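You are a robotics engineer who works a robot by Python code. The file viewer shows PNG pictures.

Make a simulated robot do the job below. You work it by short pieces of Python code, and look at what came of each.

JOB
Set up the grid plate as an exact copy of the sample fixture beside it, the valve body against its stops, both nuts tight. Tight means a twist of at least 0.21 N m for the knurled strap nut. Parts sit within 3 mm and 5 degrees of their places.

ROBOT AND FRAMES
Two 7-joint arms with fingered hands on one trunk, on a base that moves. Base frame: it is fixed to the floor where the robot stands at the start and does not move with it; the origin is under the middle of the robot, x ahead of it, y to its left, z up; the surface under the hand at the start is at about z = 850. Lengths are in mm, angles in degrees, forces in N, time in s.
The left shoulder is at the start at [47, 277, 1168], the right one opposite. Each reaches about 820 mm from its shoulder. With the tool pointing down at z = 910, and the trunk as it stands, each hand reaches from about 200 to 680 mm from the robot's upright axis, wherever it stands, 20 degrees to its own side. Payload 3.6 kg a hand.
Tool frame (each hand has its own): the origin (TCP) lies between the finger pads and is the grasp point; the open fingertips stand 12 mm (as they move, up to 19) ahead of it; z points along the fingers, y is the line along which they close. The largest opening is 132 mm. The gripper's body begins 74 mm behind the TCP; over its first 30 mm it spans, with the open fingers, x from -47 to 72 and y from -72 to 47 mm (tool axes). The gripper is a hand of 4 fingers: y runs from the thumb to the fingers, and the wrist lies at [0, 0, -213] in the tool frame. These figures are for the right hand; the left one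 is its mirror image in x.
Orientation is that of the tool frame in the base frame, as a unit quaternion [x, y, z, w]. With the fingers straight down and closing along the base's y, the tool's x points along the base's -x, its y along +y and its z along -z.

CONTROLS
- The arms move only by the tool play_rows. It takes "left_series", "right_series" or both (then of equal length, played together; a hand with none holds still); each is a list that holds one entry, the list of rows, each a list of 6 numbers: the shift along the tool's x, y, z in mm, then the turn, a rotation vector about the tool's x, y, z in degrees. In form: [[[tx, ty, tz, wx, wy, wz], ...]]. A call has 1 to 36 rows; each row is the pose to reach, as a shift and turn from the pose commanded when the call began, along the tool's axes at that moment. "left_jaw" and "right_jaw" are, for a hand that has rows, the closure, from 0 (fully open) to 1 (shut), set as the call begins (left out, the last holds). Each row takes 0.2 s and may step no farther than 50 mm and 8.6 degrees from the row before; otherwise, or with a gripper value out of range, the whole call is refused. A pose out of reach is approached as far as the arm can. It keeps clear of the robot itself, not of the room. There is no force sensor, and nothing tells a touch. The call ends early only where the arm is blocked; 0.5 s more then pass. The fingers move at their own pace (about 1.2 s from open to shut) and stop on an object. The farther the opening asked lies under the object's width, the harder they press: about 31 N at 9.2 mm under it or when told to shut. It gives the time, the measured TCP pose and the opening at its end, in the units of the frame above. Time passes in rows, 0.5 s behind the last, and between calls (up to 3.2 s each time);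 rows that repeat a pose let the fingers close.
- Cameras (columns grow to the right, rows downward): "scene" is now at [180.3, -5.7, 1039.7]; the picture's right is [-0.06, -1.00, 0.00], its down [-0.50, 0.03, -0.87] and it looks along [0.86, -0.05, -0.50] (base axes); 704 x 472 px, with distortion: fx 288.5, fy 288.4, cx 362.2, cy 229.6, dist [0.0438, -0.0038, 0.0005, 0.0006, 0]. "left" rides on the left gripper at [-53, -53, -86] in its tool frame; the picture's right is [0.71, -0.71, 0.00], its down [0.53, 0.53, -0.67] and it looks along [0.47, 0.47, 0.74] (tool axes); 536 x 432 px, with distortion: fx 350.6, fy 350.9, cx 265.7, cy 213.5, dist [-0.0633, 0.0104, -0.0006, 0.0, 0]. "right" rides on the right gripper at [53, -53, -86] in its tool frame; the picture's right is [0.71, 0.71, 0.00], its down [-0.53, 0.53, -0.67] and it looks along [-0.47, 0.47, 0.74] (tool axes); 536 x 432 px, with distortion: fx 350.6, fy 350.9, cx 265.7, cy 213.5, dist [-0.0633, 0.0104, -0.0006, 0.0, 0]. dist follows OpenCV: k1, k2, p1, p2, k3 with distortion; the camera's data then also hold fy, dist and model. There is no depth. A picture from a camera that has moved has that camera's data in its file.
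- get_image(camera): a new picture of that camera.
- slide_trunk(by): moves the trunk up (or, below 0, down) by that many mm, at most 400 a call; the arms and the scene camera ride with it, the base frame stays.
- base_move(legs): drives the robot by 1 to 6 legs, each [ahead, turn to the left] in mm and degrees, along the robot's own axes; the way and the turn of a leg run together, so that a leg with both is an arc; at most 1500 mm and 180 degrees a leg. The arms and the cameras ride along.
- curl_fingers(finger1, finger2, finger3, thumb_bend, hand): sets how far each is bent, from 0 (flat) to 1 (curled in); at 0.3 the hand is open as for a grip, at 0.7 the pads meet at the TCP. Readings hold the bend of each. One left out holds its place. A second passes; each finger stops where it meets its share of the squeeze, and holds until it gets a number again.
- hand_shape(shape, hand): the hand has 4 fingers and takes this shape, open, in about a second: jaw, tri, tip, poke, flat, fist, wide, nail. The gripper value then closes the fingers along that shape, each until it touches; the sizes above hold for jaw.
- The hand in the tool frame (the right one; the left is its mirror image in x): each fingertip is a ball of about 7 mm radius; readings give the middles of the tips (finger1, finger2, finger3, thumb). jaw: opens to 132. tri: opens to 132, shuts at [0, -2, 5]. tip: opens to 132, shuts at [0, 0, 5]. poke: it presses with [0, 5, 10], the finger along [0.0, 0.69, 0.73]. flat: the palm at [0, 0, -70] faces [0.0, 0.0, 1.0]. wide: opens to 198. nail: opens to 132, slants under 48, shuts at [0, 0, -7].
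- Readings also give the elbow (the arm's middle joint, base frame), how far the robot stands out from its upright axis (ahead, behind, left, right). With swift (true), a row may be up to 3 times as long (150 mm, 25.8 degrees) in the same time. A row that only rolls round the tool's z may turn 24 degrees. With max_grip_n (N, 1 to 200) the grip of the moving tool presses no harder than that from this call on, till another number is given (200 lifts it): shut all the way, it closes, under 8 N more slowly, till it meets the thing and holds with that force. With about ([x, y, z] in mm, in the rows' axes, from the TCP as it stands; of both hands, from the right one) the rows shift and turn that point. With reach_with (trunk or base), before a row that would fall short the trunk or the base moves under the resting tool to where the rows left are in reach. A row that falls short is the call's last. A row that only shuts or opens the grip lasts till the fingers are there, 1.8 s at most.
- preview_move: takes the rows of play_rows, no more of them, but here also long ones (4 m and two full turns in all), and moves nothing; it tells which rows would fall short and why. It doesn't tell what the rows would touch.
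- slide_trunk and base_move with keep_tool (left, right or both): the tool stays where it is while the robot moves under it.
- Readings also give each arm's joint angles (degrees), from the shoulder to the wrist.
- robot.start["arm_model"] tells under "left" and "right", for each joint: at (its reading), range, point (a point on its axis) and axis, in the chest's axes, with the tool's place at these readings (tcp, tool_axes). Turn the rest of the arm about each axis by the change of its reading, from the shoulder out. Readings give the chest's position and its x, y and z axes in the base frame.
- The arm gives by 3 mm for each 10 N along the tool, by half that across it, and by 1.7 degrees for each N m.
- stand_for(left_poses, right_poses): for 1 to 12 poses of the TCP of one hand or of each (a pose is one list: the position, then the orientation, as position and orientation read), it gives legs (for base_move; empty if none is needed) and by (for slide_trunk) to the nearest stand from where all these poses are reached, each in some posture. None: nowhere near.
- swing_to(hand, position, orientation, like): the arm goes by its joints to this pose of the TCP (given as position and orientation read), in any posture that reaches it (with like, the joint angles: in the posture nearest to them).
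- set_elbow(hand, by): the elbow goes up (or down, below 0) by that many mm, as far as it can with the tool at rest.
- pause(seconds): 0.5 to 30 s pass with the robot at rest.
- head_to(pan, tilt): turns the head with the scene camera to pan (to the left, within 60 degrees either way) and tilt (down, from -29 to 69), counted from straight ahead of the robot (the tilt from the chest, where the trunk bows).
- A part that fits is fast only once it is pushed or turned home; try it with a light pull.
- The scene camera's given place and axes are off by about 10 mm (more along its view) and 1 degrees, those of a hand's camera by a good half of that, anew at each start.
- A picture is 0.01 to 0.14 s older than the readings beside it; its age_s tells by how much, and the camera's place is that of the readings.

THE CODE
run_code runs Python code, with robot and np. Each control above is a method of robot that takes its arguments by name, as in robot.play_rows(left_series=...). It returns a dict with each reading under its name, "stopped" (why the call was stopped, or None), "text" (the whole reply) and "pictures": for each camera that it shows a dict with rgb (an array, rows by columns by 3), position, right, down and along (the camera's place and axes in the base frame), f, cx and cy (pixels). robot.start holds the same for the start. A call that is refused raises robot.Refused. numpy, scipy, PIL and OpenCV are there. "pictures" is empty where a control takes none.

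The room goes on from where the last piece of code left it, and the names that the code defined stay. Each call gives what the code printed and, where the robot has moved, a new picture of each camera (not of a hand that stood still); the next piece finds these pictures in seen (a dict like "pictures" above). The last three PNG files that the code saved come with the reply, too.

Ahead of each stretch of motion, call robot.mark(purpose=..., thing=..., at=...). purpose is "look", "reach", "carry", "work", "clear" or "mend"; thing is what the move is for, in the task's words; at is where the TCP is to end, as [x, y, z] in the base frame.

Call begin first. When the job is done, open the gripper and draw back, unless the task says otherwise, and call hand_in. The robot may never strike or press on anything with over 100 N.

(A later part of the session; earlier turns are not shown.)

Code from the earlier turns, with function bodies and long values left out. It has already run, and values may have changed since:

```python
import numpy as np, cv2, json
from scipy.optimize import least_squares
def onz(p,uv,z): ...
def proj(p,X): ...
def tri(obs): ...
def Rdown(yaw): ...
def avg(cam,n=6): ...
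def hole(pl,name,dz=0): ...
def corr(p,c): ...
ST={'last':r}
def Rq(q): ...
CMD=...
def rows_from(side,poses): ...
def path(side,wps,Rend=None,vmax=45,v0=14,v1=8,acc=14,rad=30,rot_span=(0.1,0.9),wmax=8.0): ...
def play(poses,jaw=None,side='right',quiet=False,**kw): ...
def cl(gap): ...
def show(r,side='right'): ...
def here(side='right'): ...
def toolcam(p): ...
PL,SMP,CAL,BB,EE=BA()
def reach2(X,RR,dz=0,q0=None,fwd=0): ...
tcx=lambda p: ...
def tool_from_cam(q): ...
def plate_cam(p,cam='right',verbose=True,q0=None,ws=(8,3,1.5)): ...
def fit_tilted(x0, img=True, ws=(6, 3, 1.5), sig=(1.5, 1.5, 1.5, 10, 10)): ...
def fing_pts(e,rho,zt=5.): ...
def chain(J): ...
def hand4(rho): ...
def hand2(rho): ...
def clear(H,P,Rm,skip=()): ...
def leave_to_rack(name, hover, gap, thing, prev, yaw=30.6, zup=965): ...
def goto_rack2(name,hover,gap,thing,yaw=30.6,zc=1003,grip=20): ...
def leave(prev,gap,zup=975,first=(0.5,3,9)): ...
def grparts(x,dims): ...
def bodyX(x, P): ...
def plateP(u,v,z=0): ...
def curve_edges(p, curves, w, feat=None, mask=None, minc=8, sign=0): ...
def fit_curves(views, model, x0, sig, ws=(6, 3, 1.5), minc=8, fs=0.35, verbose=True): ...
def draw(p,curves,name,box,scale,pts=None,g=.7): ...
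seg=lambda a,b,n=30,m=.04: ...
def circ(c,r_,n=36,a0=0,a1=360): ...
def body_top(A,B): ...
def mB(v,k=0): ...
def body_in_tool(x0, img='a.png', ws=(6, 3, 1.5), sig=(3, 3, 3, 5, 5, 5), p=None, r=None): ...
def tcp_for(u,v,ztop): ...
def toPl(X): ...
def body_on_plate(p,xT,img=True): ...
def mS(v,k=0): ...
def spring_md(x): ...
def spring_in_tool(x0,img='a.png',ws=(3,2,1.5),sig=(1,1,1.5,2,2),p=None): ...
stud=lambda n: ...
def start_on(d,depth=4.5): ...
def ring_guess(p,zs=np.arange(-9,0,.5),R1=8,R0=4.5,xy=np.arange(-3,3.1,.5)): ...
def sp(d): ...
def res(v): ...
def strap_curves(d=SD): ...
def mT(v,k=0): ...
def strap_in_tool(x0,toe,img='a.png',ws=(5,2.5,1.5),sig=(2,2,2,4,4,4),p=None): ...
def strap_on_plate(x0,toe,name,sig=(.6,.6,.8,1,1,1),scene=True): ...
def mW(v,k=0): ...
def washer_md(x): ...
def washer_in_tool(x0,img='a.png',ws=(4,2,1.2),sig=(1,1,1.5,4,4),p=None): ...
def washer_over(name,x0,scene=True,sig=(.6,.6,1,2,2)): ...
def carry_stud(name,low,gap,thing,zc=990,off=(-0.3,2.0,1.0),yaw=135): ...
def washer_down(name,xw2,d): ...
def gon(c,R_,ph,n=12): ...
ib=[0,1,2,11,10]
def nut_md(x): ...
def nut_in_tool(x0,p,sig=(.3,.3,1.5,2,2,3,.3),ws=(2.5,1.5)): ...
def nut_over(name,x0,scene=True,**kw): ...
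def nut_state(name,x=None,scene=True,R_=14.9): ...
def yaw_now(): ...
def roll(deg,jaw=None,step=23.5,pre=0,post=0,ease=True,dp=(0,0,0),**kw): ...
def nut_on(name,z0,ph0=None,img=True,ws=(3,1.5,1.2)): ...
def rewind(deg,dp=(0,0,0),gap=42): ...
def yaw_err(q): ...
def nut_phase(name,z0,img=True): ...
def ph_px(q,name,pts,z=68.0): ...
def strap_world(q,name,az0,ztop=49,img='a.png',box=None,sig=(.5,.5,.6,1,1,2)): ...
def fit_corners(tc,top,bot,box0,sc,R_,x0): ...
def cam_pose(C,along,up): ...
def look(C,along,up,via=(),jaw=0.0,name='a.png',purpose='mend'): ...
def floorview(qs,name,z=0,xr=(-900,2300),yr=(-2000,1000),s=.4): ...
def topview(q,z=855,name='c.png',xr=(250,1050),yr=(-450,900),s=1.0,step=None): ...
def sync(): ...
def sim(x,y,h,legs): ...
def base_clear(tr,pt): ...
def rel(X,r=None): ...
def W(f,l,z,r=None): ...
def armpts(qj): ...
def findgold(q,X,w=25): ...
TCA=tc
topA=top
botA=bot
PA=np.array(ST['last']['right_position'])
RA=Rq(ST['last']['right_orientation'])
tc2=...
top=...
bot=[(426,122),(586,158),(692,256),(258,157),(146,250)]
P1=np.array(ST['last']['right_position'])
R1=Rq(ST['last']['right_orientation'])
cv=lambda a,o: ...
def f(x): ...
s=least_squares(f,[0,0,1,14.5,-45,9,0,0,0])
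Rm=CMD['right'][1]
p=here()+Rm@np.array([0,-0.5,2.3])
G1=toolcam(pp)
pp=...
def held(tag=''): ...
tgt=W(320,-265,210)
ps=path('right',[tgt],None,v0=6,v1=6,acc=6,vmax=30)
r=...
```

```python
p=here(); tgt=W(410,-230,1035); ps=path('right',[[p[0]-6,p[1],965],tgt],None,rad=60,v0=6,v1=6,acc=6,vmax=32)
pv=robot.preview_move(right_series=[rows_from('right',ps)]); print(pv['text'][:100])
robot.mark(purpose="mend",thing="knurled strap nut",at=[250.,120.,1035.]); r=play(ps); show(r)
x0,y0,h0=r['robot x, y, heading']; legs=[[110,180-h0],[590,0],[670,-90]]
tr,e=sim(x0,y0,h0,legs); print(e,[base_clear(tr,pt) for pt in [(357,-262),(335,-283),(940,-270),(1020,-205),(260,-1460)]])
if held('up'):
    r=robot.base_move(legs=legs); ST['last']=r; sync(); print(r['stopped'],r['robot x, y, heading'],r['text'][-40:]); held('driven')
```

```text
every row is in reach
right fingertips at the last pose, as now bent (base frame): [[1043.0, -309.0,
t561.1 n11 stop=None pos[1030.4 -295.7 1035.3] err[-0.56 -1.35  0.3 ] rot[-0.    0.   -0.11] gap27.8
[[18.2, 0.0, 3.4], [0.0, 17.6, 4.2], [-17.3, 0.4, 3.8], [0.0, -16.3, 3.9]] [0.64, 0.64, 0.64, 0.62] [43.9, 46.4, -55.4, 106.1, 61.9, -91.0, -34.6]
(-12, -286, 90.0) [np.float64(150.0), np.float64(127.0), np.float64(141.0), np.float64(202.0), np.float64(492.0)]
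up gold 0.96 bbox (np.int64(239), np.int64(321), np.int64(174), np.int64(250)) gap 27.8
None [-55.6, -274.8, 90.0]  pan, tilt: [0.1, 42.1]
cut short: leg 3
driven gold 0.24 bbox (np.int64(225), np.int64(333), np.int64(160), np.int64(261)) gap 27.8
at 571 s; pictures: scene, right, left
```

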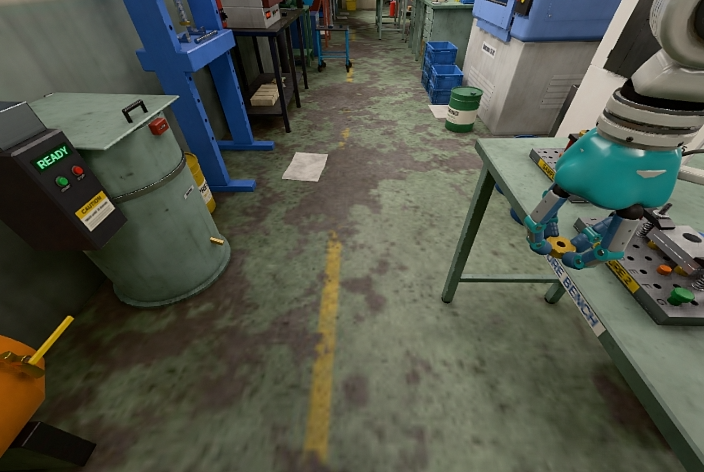

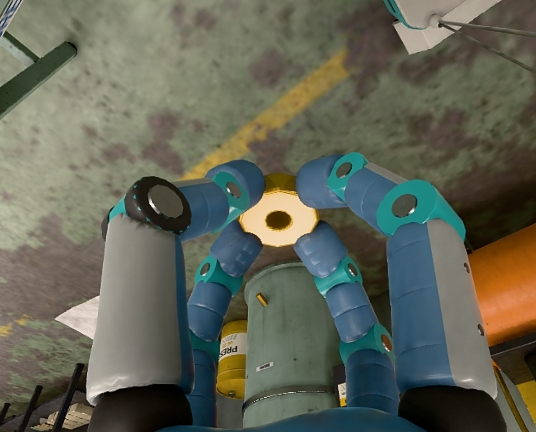

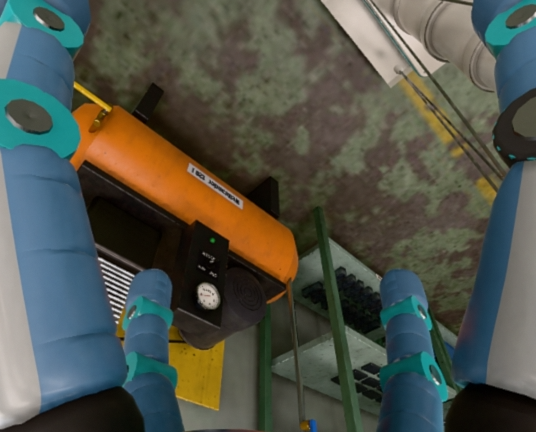

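```python
pp,_=avg('right',4); G3=toolcam(pp); draw(G3,nut_md([0,0,-.7,0,0,-45,14.9]), 'a.png',(225,150,335,260),8,g=1); show(ST['last'])
x0,y0,h0=ST['last']['robot x, y, heading']
for legs in ([[200,-10],[220,-25]],[[420,-38]],[[440,-42]]):
    tr,e=sim(x0,y0,h0,legs); fake={'robot x, y, heading':e}
    print(legs,e,base_clear(tr,(357,-215)),rel(hole(PL,'B3'),fake),W(410,-230,0,fake),W(116,-134,0,fake))
def reach_rel(f,l,z,yawrel,q0):
    r=ST['last']; return reach2(W(f,l,z),Rdown(r['robot x, y, heading'][2]+yawrel),q0=q0)
for f,l in ((440,-150),(470,-110),(480,-200)):
    q0=[80,25,-110,95,75,-50,-150]; print(f,l)
    for yr in (170,150,100,0,-100,-180,-210,-240):
        a=reach_rel(f,l,945,yr,q0); q0=a[0]; print('   ',yr,a[0].round(0),round(float(a[1]),1))
```

```text
[[17.0, -0.2, 4.1], [0.1, 17.7, 3.2], [-17.3, 0.4, 3.8], [0.0, -16.3, 3.9]] [0.65, 0.64, 0.64, 0.62] [43.8, 46.8, -55.2, 106.4, 62.1, -91.0, -34.6]
[[200, -10], [220, -25]] (45, 126, 55.0) 190.0 [ 413.77 -251.69] [468.57 329.93   0.  ] [221.3  144.16   0.  ]
[[420, -38]] (79, 115, 52.0) 185.0 [ 414.11 -196.13] [512.66 296.48   0.  ] [256.01 123.91   0.  ]
[[440, -42]] (99, 127, 48.0) 183.0 [ 404.48 -159.93] [544.27 277.79   0.  ] [276.2  123.54   0.  ]
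440 -150
    170 [  99.   20. -144.   87.   94.  -21. -170.] 88.0
    150 [  85.   25. -123.   81.   97.  -39. -170.] 0.2
    100 [  86.   24. -126.   81.  100.  -37. -121.] 0.1
    0 [  92.   19. -136.   81.  111.  -29.  -25.] 0.2
    -100 [  96.   13. -145.   81.  129.  -22.   66.] 0.0
    -180 [  96.   13. -145.   81.  129.  -22.  146.] 0.1
    -210 [  96.   14. -145.   79.  134.  -24.  170.] 7.5
    -240 [  92.   17. -145.   72.  157.  -27.  170.] 53.8
470 -110
    170 [  93.   25. -128.   80.   84.  -36. -170.] 135.8
    150 [  73.   25. -100.   73.   80.  -57. -170.] 33.2
    100 [  70.   23.  -96.   69.   82.  -60. -127.] 0.0
    0 [ 67.  23. -91.  68.  78. -63. -28.] 0.1
    -100 [ 62.  23. -83.  68.  72. -68.  71.] 0.1
    -180 [ 58.  22. -75.  68.  65. -73. 149.] 0.0
    -210 [ 46.  16. -53.  68.  46. -86. 170.] 0.0
    -240 [ 31. -10.  -7.  67.  -3. -98. 170.] 0.0
480 -200
    170 [ 103.   12. -145.   87.  101.   -4. -170.] 89.6
    150 [  78.   37. -112.   80.   82.  -47. -170.] 65.4
    100 [  74.   33. -107.   74.   91.  -50. -134.] 0.0
    0 [  75.   33. -108.   74.   92.  -50.  -34.] 0.1
    -100 [  75.   33. -110.   74.   93.  -49.   66.] 0.2
    -180 [  76.   33. -112.   74.   94.  -48.  146.] 0.1
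    -210 [  87.   25. -133.   73.  117.  -34.  170.] 0.0
    -240 [  89.   20. -145.   66.  152.  -31.  170.] 31.6
at 571 s; pictures: a.png
```

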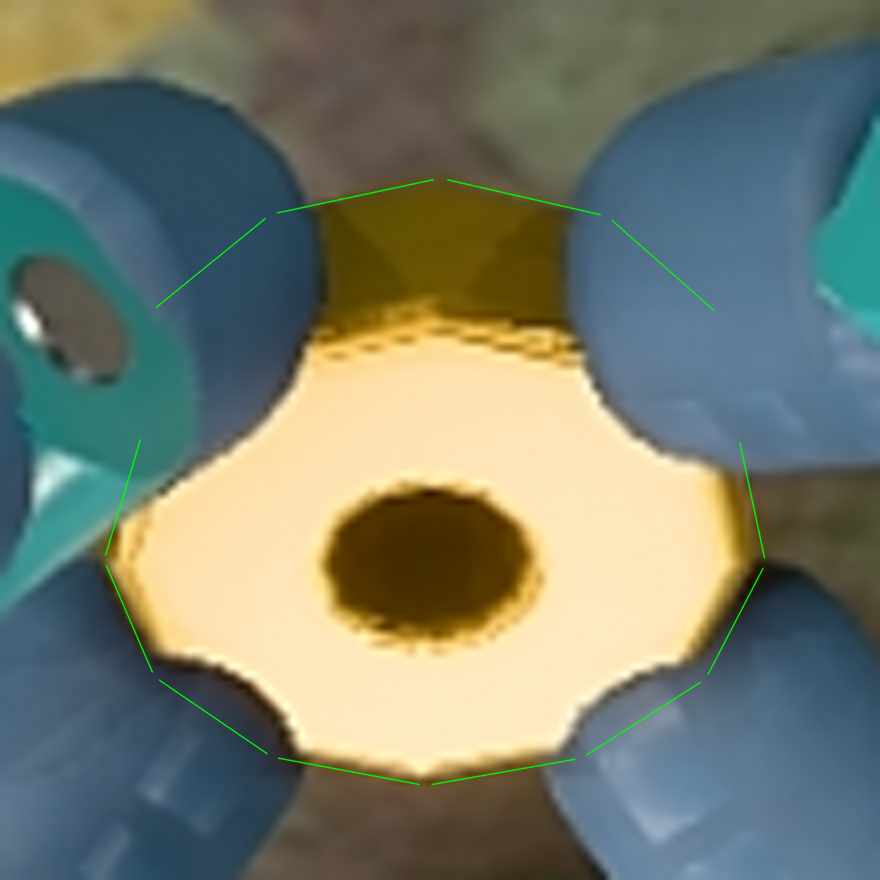

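```python
p=here(); tgt=np.array([445.,75,890]); ps=path('right',[[400,82,985],tgt],None,rad=70,v0=6,v1=5,acc=6,vmax=32)
pv=robot.preview_move(right_series=[rows_from('right',ps)]); print(pv['text'][:100],len(ps))
if 'every row' in pv['text']:
    robot.mark(purpose="carry",thing="knurled strap nut",at=tgt.tolist()); r=play(ps); show(r)
    pp,_=avg('right',4); G4=toolcam(pp); draw(G4,nut_md([0,0,-.7,0,0,-45,14.9]), 'a.png',(225,150,335,260),8,g=1)
```

```text
every row is in reach
right fingertips at the last pose, as now bent (base frame): [[446.0, 58.0, 88 15
t574.8 n15 stop=None pos[445.   74.9 886.8] err[ 0.  -0.1 -3.2] rot[0.08 0.08 0.  ] gap28.2
[[17.0, -0.2, 4.1], [0.1, 17.7, 3.2], [-17.3, 0.4, 3.8], [0.0, -16.3, 3.9]] [0.65, 0.64, 0.64, 0.62] [19.4, 65.5, -52.5, 82.9, 68.1, -57.2, -75.3]
at 575 s; pictures: scene, right, a.png
```

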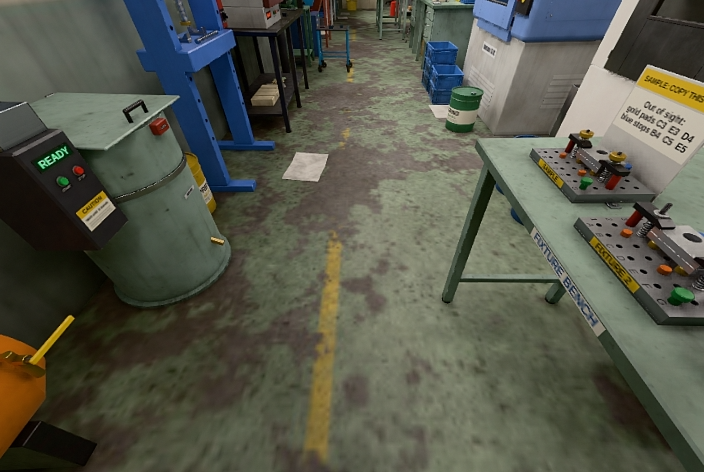

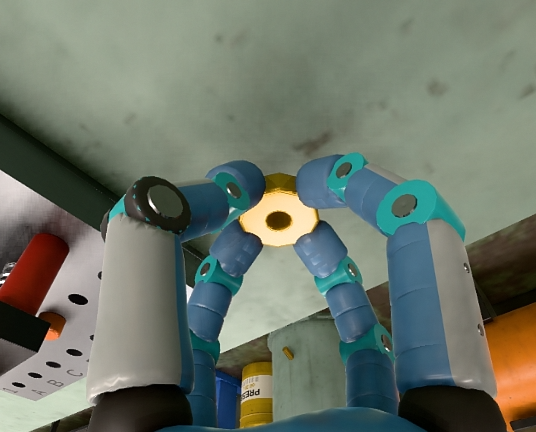

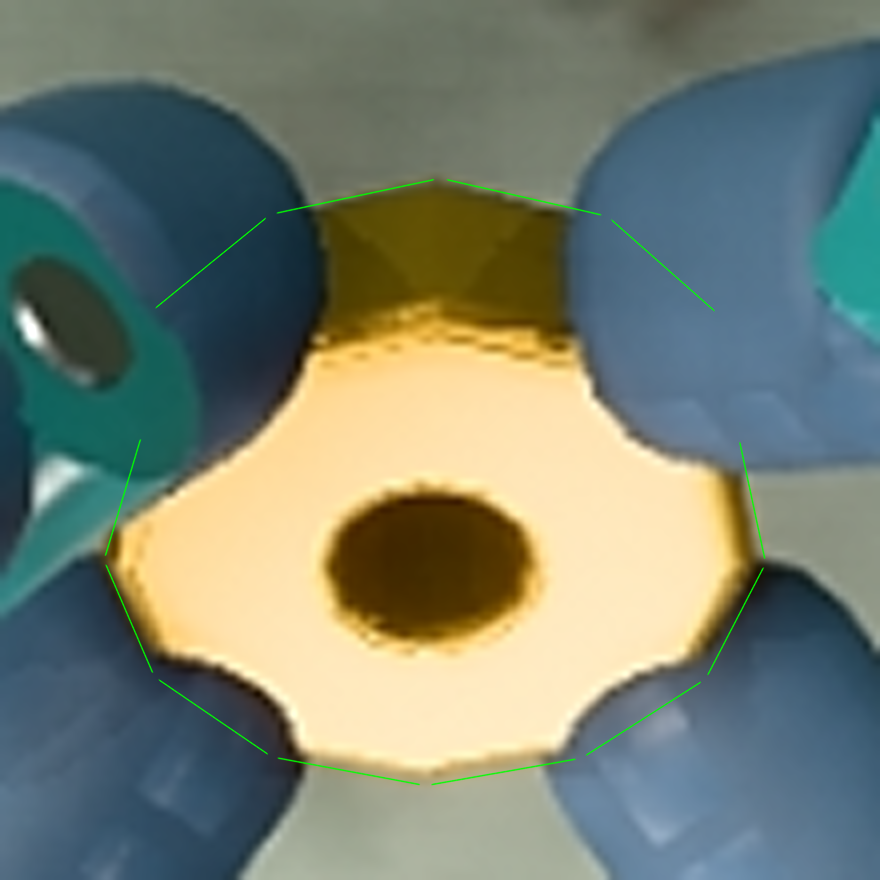

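```python
r=robot.base_move(legs=[[425,-42]],keep_tool='right'); ST['last']=r; sync(); print(r['stopped'],r['robot x, y, heading'],r['right_position'],r['text'][-60:]); show(r)
print('B3 rel',rel(hole(PL,'B3')))
pp,_=avg('right',4); G5=toolcam(pp); draw(G5,nut_md([0,0,-.7,0,0,-45,14.9]), 'a.png',(225,150,335,260),8,g=1)
```

```text
None [76.2, 125.9, 48.2] [441.6, 77.1, 886.9] .0001], [-0.0001, -0.0001, 1.0]]
head pan, tilt: [0.1, 42.1]
[[17.0, -0.2, 4.1], [0.1, 17.7, 3.2], [-17.3, 0.4, 3.8], [0.0, -16.3, 3.9]] [0.65, 0.64, 0.64, 0.62] [12.7, 61.7, -67.7, 121.0, 34.2, -67.4, -69.7]
B3 rel [ 419.94 -177.61]
at 584 s; pictures: scene, left, a.png
```

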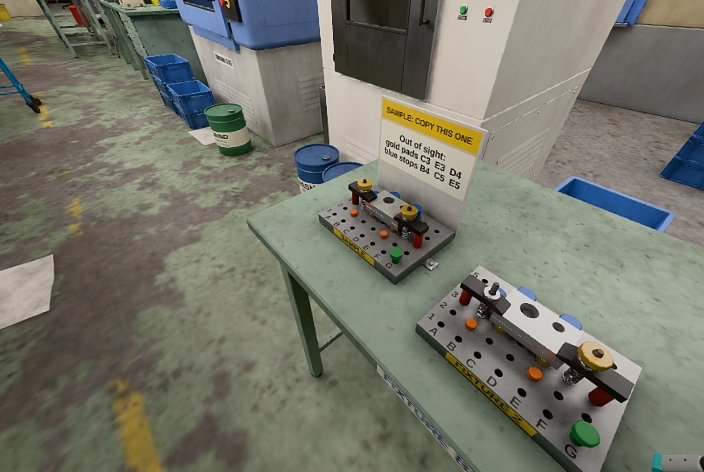

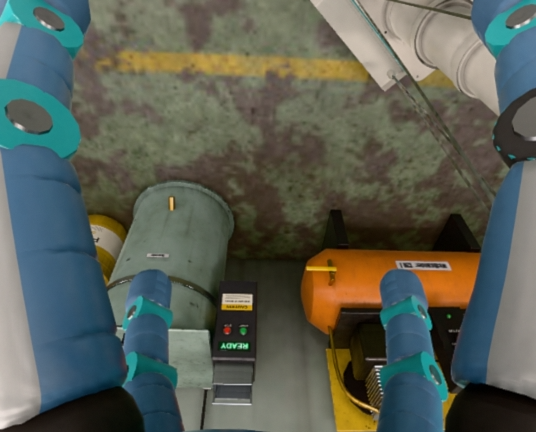

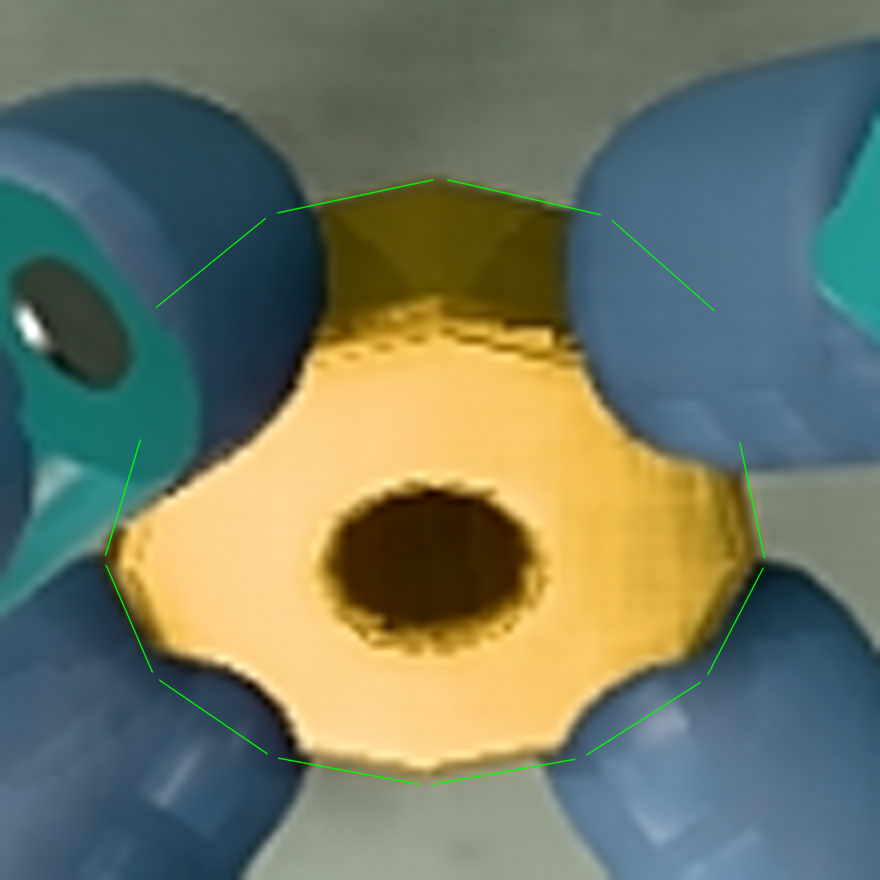

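```python
s_,_=avg('scene',5); qs,ms=plate_cam(s_,'scene'); q0_=corr(s_,CAL['scene'])
u=proj(qs,hole(PL,'B3',74)); print('stud by uncorrected camera',onz(q0_,u,PL[2]+74)-hole(PL,'B3',74))
draw(qs,[circ(hole(PL,n),5) for n in ms]+stud('B3'),'a.png',(400,240,660,472),4,g=.8)
q0=ST['last']['right_joint angles']
for yaw in (150,180,190,200):
    print(yaw,reach2(hole(PL,'B3',90),Rdown(yaw)))
```

```text
13 holes med 0.06 cam corr [ 1.08 -0.16  0.56 -0.02 -0.03  0.04] bias -0.07
stud by uncorrected camera [-0.47  0.31  0.  ]
150 (array([  50.81,   39.52,  -72.78,   93.48,   61.75,  -76.53, -127.34]), np.float64(0.02252279621562566))
180 (array([  54.94,   40.55,  -78.63,   93.54,   64.87,  -72.52, -155.25]), np.float64(0.00619696839375484))
190 (array([  56.3 ,   40.82,  -80.54,   93.61,   65.84,  -71.2 , -164.57]), np.float64(0.2680662407951419))
200 (array([  67.93,   41.06,  -96.84,   93.58,   73.89,  -59.75, -170.  ]), np.float64(0.0586499867242167))
at 584 s; pictures: a.png
```

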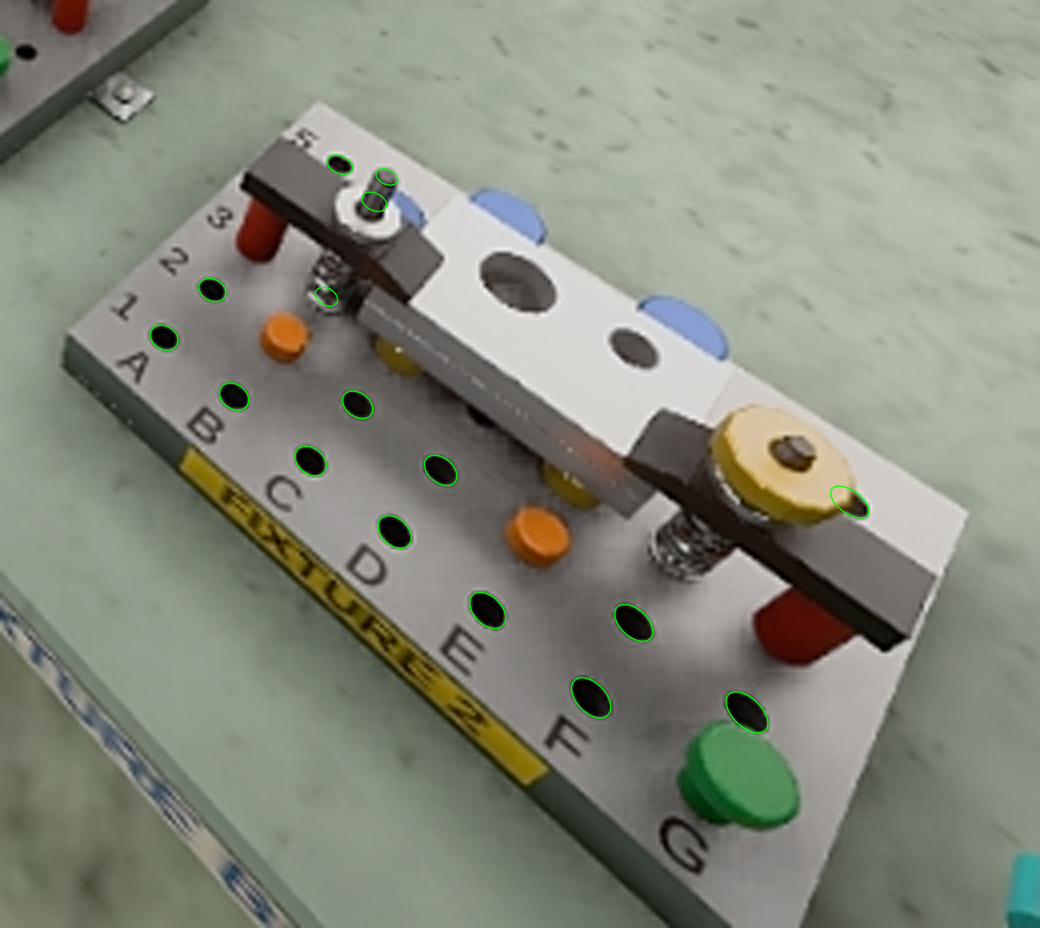

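```python
Rf=Rdown(180+PL[3]); tgt=hole(PL,'B3',74+4+16.5)-np.array([-0.8,1.5,0.8]); p=here(); u=(tgt-p)[:2]; u/=np.linalg.norm(u)
ps=path('right',[[p[0],p[1]+10,975],np.r_[tgt[:2]-u*110,988],np.r_[tgt[:2],988],tgt],Rf,rad=[45,50,14],rot_span=(.12,.8),v0=5,v1=4,acc=6,vmax=34)
H=np.vstack([hand4(18),[[0,0,6,15]]]); print(len(ps),min(min(clear(H,P_,R_,skip=('B3',)).values()) for P_,R_ in ps[3:]),[ (round(P_[1]),round(P_[2])) for P_,R_ in ps])
pv=robot.preview_move(right_series=[rows_from('right',ps)]); print(pv['text'][:60])
if 'every row' in pv['text']:
    robot.mark(purpose="carry",thing="knurled strap nut",at=tgt.tolist()); r=play(ps); show(r)
    XN2=[-0.2,-0.4,0.0,0,0,-45,14.75]
    q,Pt,Rt=nut_state('B3',XN2)
```

```text
18 23.2 [(78, 895), (80, 909), (82, 928), (86, 948), (97, 965), (114, 976), (134, 980), (154, 982), (174, 984), (194, 986), (214, 987), (234, 988), (254, 988), (276, 988), (299, 988), (315, 986), (319, 975), (319, 969)]
every row is in reach
right fingertips at the last pose, as 
t588.6 n18 stop=None pos[491.3 320.7 969.4] err[2.   1.63 0.54] rot[ 0.11  0.   -0.04] gap28.3
[[17.0, -0.2, 4.1], [0.1, 17.7, 3.2], [-17.3, 0.4, 3.8], [0.0, -16.3, 3.9]] [0.65, 0.64, 0.64, 0.62] [54.2, 40.8, -76.6, 94.3, 64.5, -74.2, -156.5]
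6 tool over hole [ 3.26  2.51 94.57] tool-cmd [2.46 4.01 0.87]
at 589 s; pictures: scene, right, a.png, b.png
```

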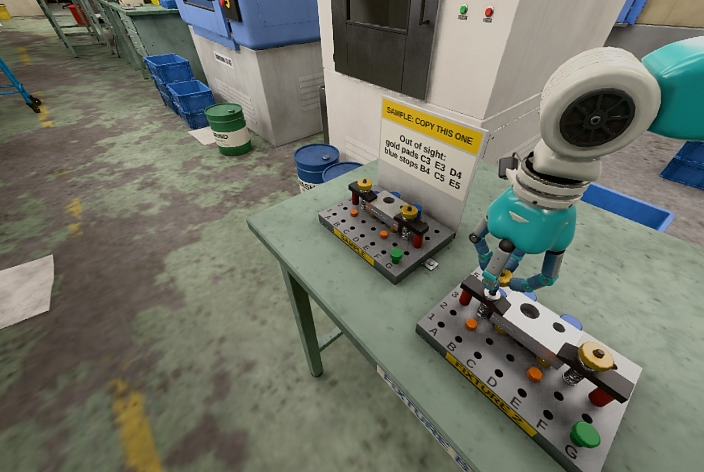

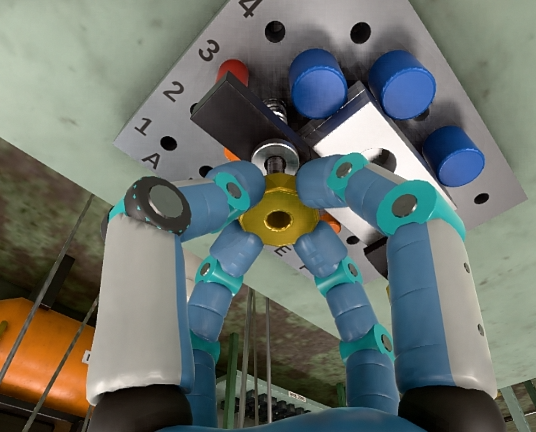

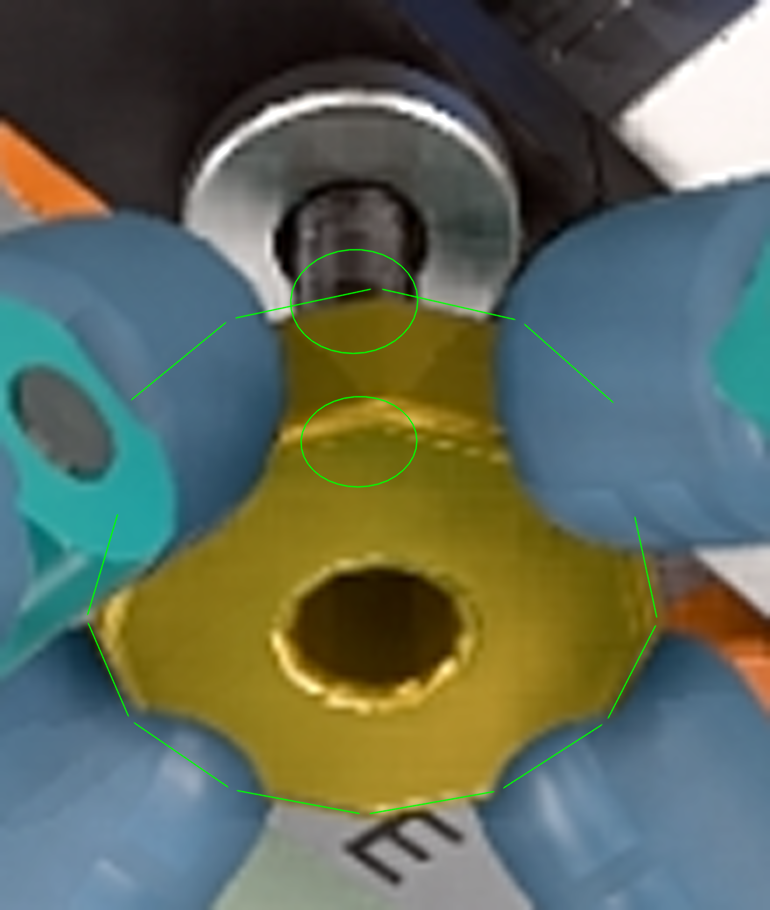

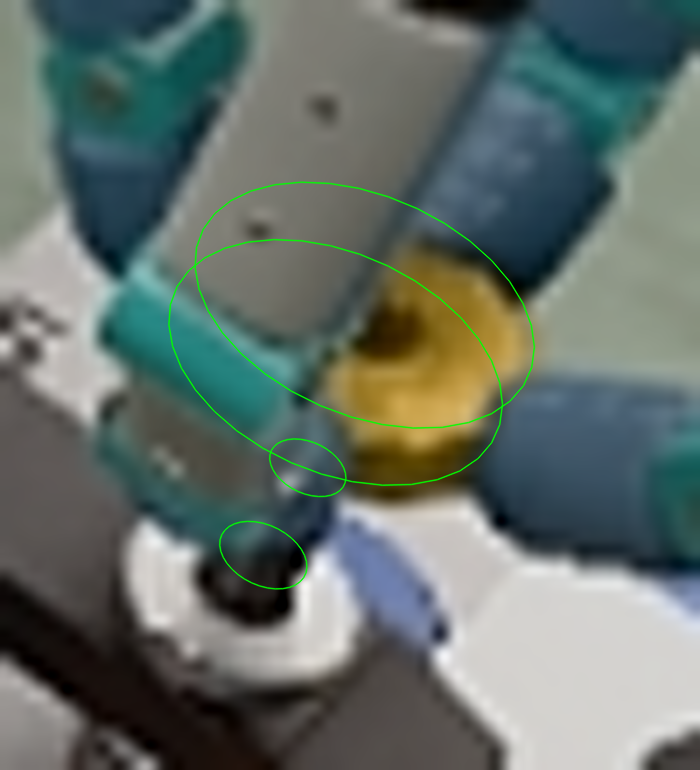

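```python
s_,_=avg('scene',8); qs,ms=plate_cam(s_,'scene')
top=Pt+Rt@np.array(XN2[:3]); u=proj(qs,top).astype(int); o=np.array([u[0]-25,u[1]-20])
uh=(np.array([376,634])+.5)/7-.5+[225,130]; us=(np.array([388,331])+.5)/14-.5+o
X,res=tri([(q,uh),(qs,us)]); print(X-hole(PL,'B3'),res,'in tool',(X-Pt)@Rt)
for zt in (0,1,2): 
    Xh=onz(q,uh,Pt[2]-zt); print(zt,Xh-hole(PL,'B3'),((Xh-Pt)@Rt))
draw(qs,[circ(X-[0,0,.8],14.7),circ(X-[0,0,9.3],14.7),circ(X,4.5)]+stud('B3'),'b.png',(u[0]-25,u[1]-20,u[0]+25,u[1]+35),14,g=.9)
draw(q,[circ(X-[0,0,.8],14.7),circ(X-[0,0,9.3],14.7),circ(X,4.5)]+stud('B3'),'a.png',(225,130,335,260),7,g=.9)
```

```text
12 holes med 0.06 cam corr [ 0.65  0.45  0.58  0.05  0.02 -0.01] bias -0.05
[ 2.07  0.37 92.65] [0.8, 0.8] in tool [-1.22  2.12  1.92]
0 [ 3.02  2.59 94.57] [-0.24 -0.08  0.  ]
1 [ 2.4   1.87 93.57] [-0.87  0.62  1.  ]
2 [ 1.78  1.15 92.57] [-1.5   1.33  2.01]
at 589 s; pictures: b.png, a.png
```

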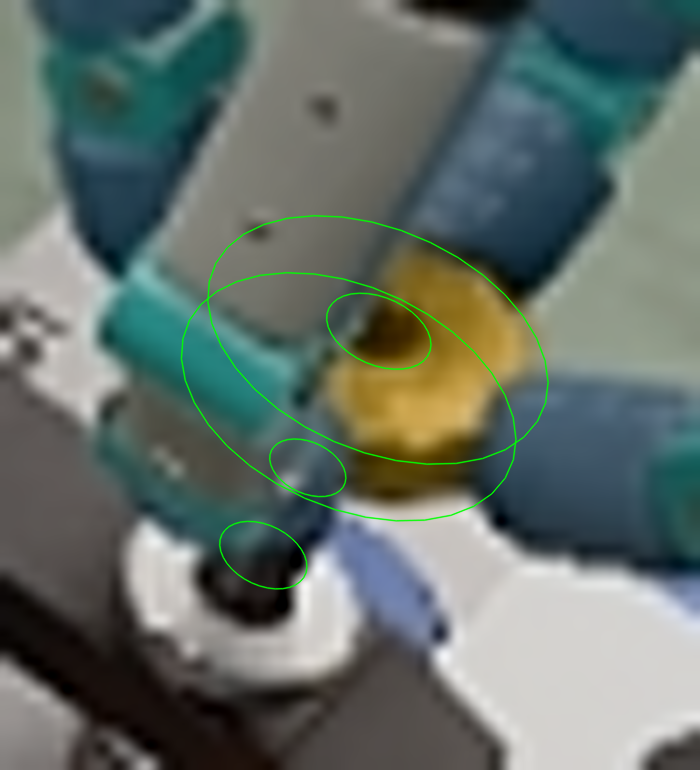

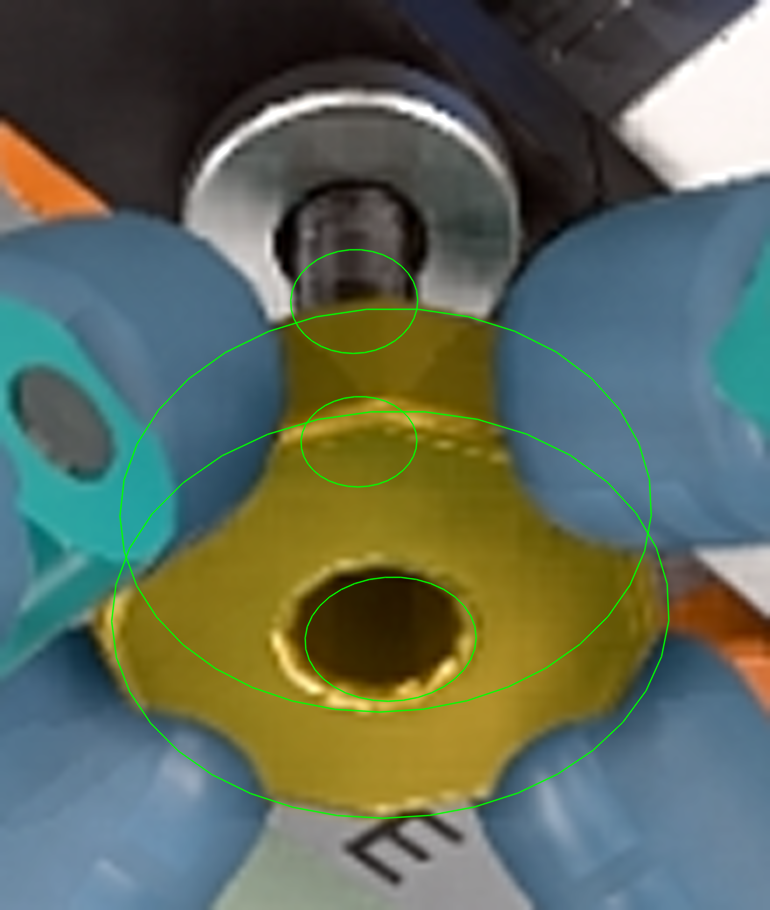

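```python
XN2=[-0.75,0.45,0.8,0,0,-45,14.75]
Rm=CMD['right'][1]; p=here()+[-2.55,-2.0,0]
r=play([(p+[0,0,-1.2],Rm),(p+[0,0,-2.8],Rm)]); q,Pt,Rt=nut_state('B3',XN2); print('nut top',Pt+Rt@np.array(XN2[:3])-hole(PL,'B3'))
```

```text
t589.5 n2 stop=None pos[488.8 318.2 965.6] err[ 2.05  1.13 -0.46] rot[ 0.23  0.   -0.04] gap28.4
7 tool over hole [ 0.99 -0.19 90.92] tool-cmd [2.74 3.31 0.02]
nut top [ 0.25 -0.65 90.12]
at 589 s; pictures: scene, right, a.png, b.png
```

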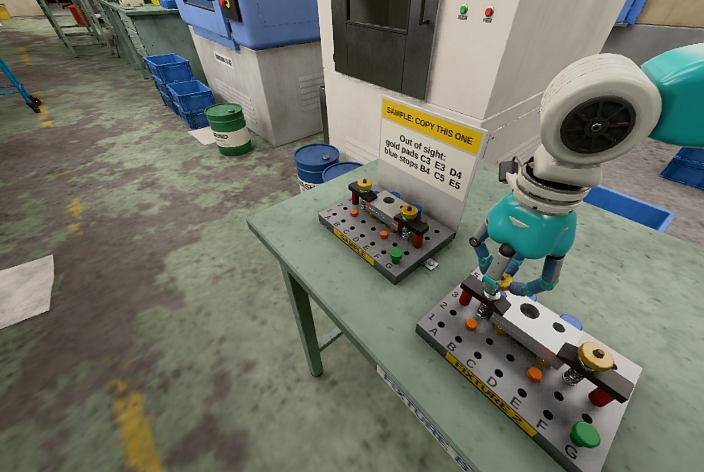

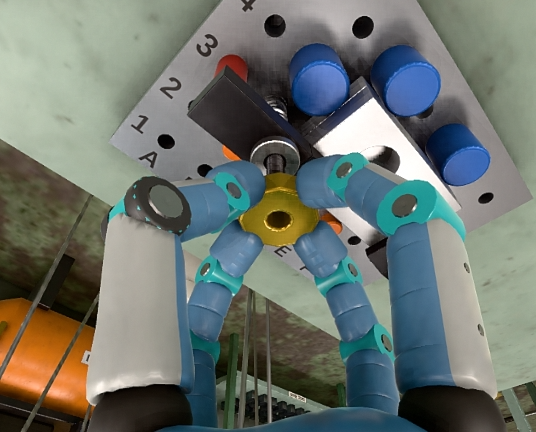

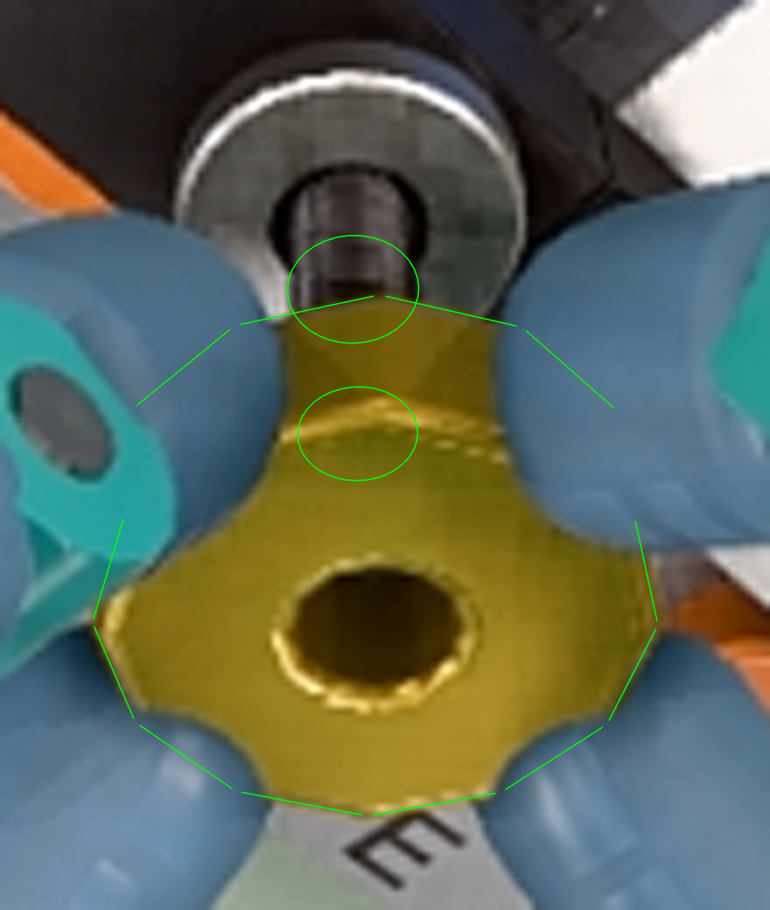

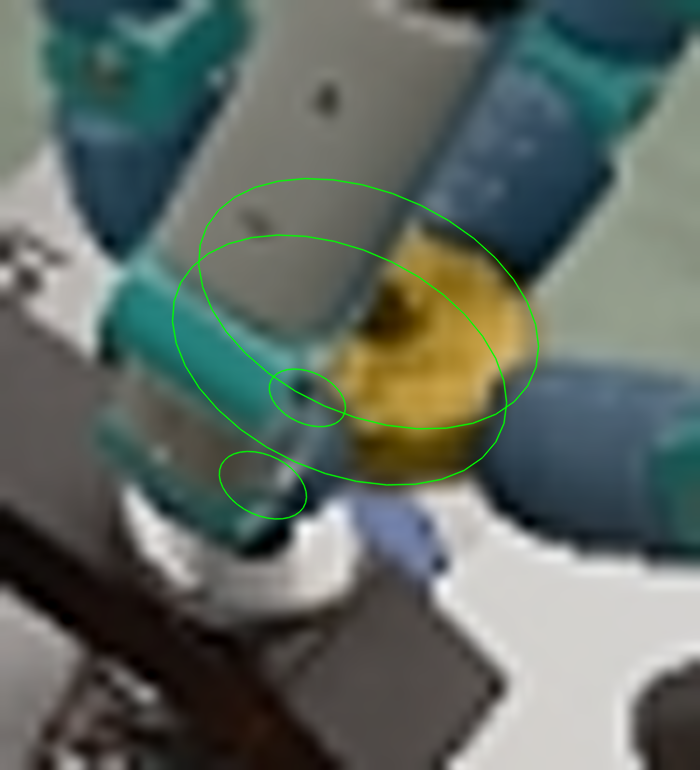

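```python
Rm=CMD['right'][1]; p=here()+[-0.2,0.5,0]
robot.mark(purpose="carry",thing="knurled strap nut",at=(p-[0,0,17.5]).tolist())
r=play([(p+[0,0,z],Rm) for z in (-0.6,-2,-4.5)]); q,Pt,Rt=nut_state('B3',XN2,scene=False); e=(Pt-here())[2]
if e<1.6:
    h=(Pt-hole(PL,'B3'))[2]; D_=h-75.1+1.8; p=here(); print('down',D_)
    r=play([(p+[0,0,-D_*f_],Rm) for f_ in (.2,.48,.74,.9,1.0)]); show(r); q,Pt,Rt=nut_state('B3',XN2)
```

```text
t590.6 n3 stop=None pos[488.6 318.2 960.6] err[ 2.05  0.63 -0.96] rot[ 0.    0.   -0.16] gap28.5
5 tool over hole [ 0.81  0.27 86.3 ] tool-cmd [ 2.76  3.27 -0.1 ]
down 12.99982177690875
t592.1 n5 stop=None pos[488.1 319.5 950.4] err[1.55 1.93 1.84] rot[ 0.23 -0.11 -0.04] gap28.1
[[17.0, -0.2, 4.1], [0.1, 17.7, 3.2], [-17.3, 0.4, 3.8], [0.0, -16.3, 3.9]] [0.65, 0.64, 0.64, 0.62] [52.7, 39.6, -77.6, 92.2, 62.8, -72.1, -156.9]
5 tool over hole [ 1.02  0.69 74.87] tool-cmd [2.97 3.69 1.47]
at 592 s; pictures: scene, right, a.png, b.png
```

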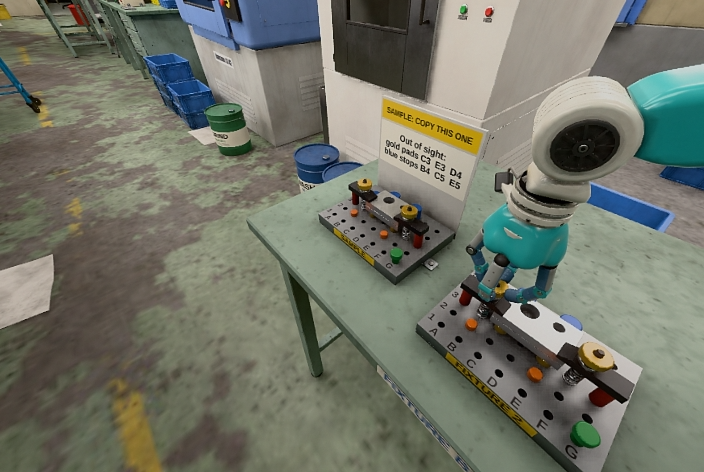

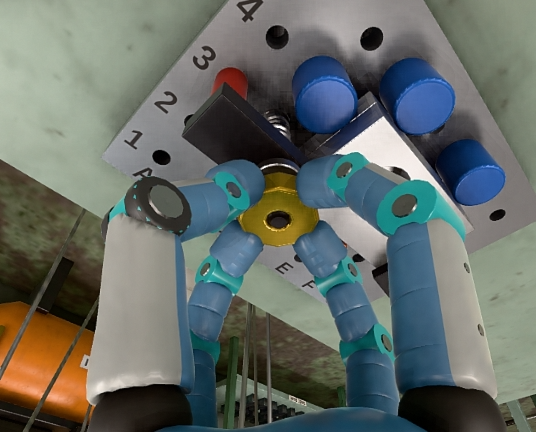

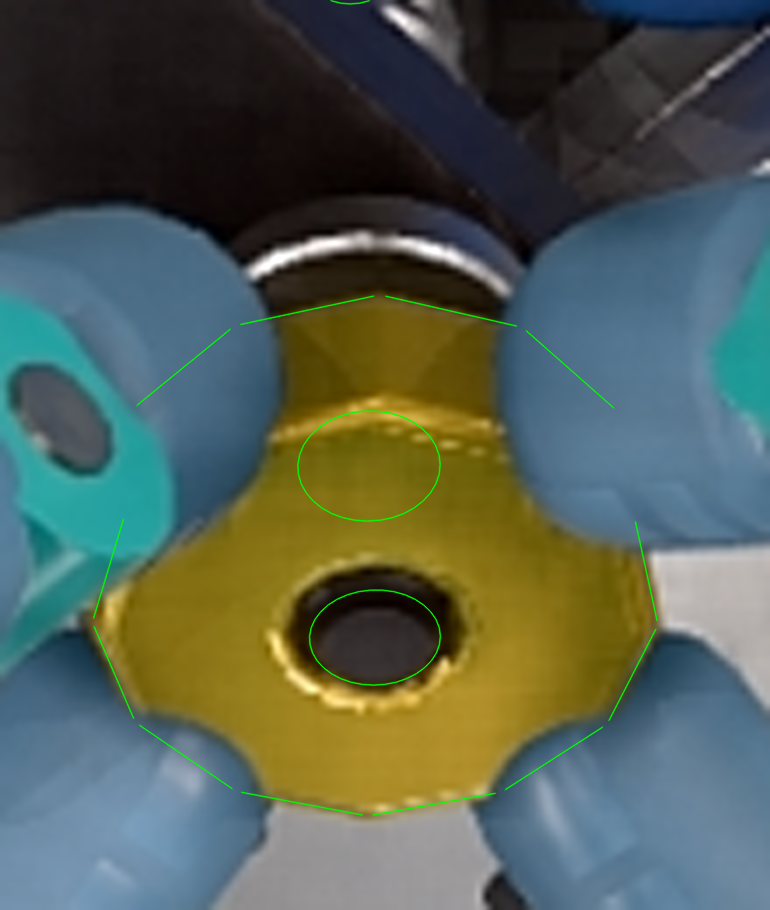

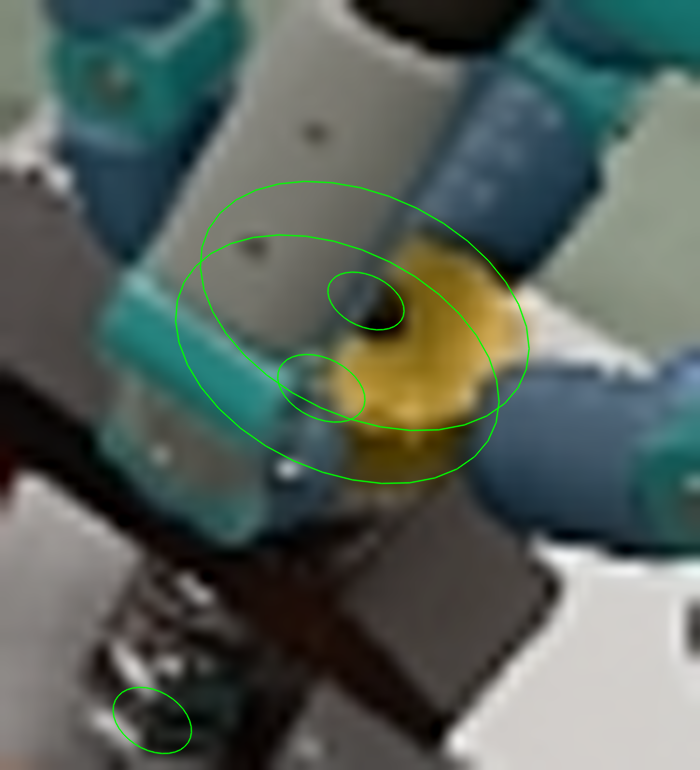

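```python
print(ST['last']['text'].split('right joints allow')[1][:50])
robot.mark(purpose="work",thing="knurled strap nut",at=(here()-[0,0,5]).tolist())
r=roll(360,dp=(0,0,-1.2)); show(r); print(r['text'].split('right joints allow')[1][:50])
x,q=nut_on('B3',72.9); print(yaw_err(q))
```

```text
a turn about the tool's z of: [360.0, -20.0]
trun
t596.0 n17 stop=None err[2.35 1.53 0.34] rot[-0.    0.23 -0.5 ] gap28.1 j7 146.4
[[17.6, 0.6, 4.9], [0.1, 17.7, 3.2], [-17.0, 0.1, 3.4], [0.0, -16.3, 3.9]] [0.64, 0.64, 0.64, 0.62] [16.6, -8.3, -3.1, 90.3, -6.5, -106.6, 146.4]
 a turn about the tool's z of: [0.0, -360.0]
trunk
5 holes; nut top 72.70 phase 47.7 (mod30 17.7) [0.21 0.11] tool over hole [ 0.71  0.77 73.55] tool-cmd [2.66 3.77 1.35]
[-0.16  0.38 -0.39]
at 596 s; pictures: scene, a.png
```

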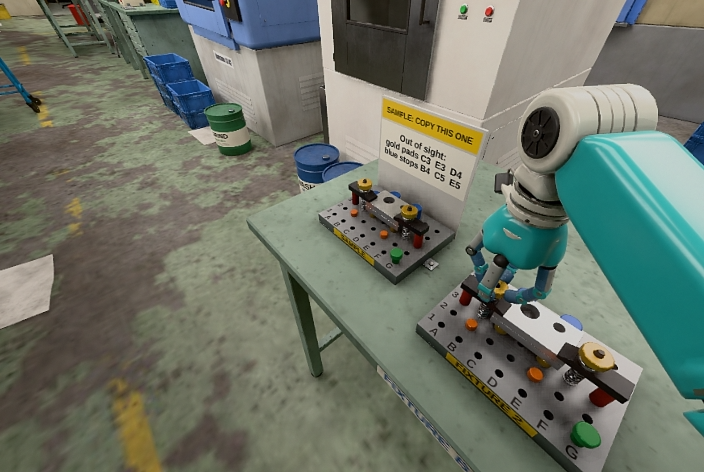

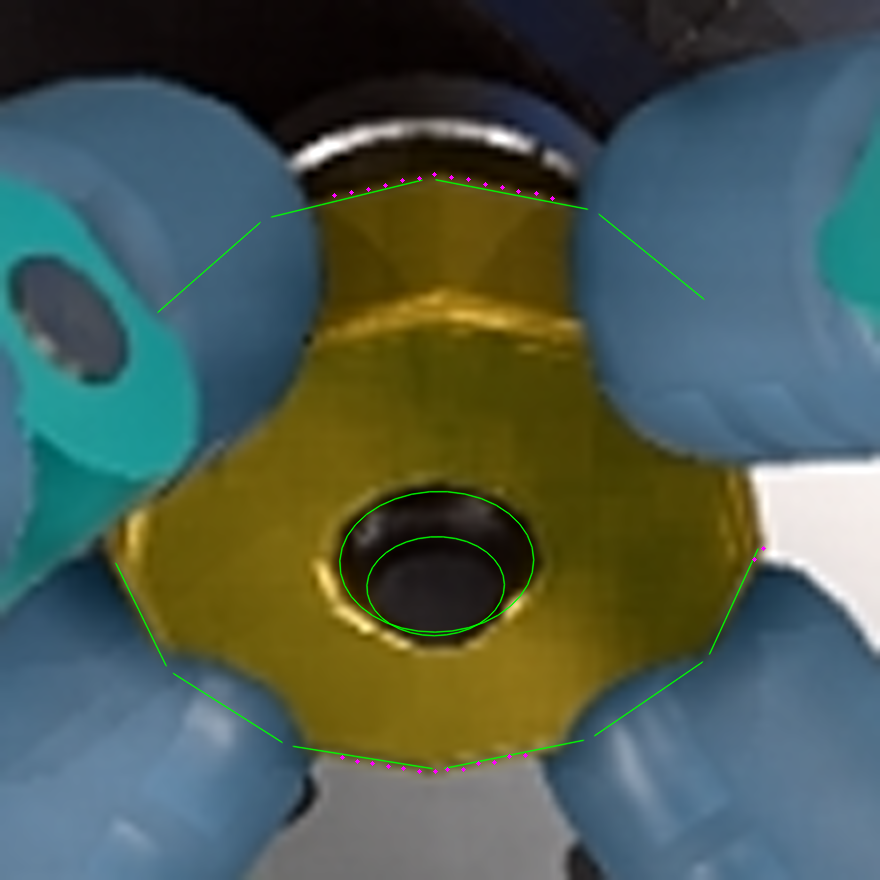

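```python
r=rewind(360,(0,0.2,0.4)); x,q=nut_on('B3',72.7,img=False)
off=(tool_from_cam(q)[0]-hole(PL,'B3'))
if np.hypot(*off[:2])<2.2 and abs(off[2]-x[0])<1.6:
    r=roll(330,cl(18),pre=3,dp=(0,0,-1.15),max_grip_n=20); show(r); x,q=nut_on('B3',71.6); print(yaw_err(q))
```

```text
t601.1 n19 stop=None err[1.45 1.03 0.54] rot[-0.11 -0.23  0.07] gap42.5 j7 -156.8
5 holes; nut top 73.21 phase 48.0 (mod30 18.0) [0.37 0.38] tool over hole [ 0.09 -0.48 73.25] tool-cmd [2.04 2.32 0.65]
t605.6 n18 stop=None err[ 3.35  0.53 -0.01] rot[-0.03  0.11 -0.35] gap29.1 j7 124.7
[[17.9, 0.0, 3.7], [-0.8, 16.6, 3.7], [-18.2, 0.3, 4.1], [0.0, -18.8, 3.1]] [0.64, 0.64, 0.64, 0.61] [17.3, -0.8, -11.0, 90.1, 3.2, -106.2, 124.7]
8 holes; nut top 71.01 phase 76.1 (mod30 16.1) [ 0.05 -0.01] tool over hole [ 0.34 -0.28 71.01] tool-cmd [ 2.29  2.52 -0.44]
[-0.18 -0.11 -0.31]
at 606 s; pictures: scene, right, a.png
```

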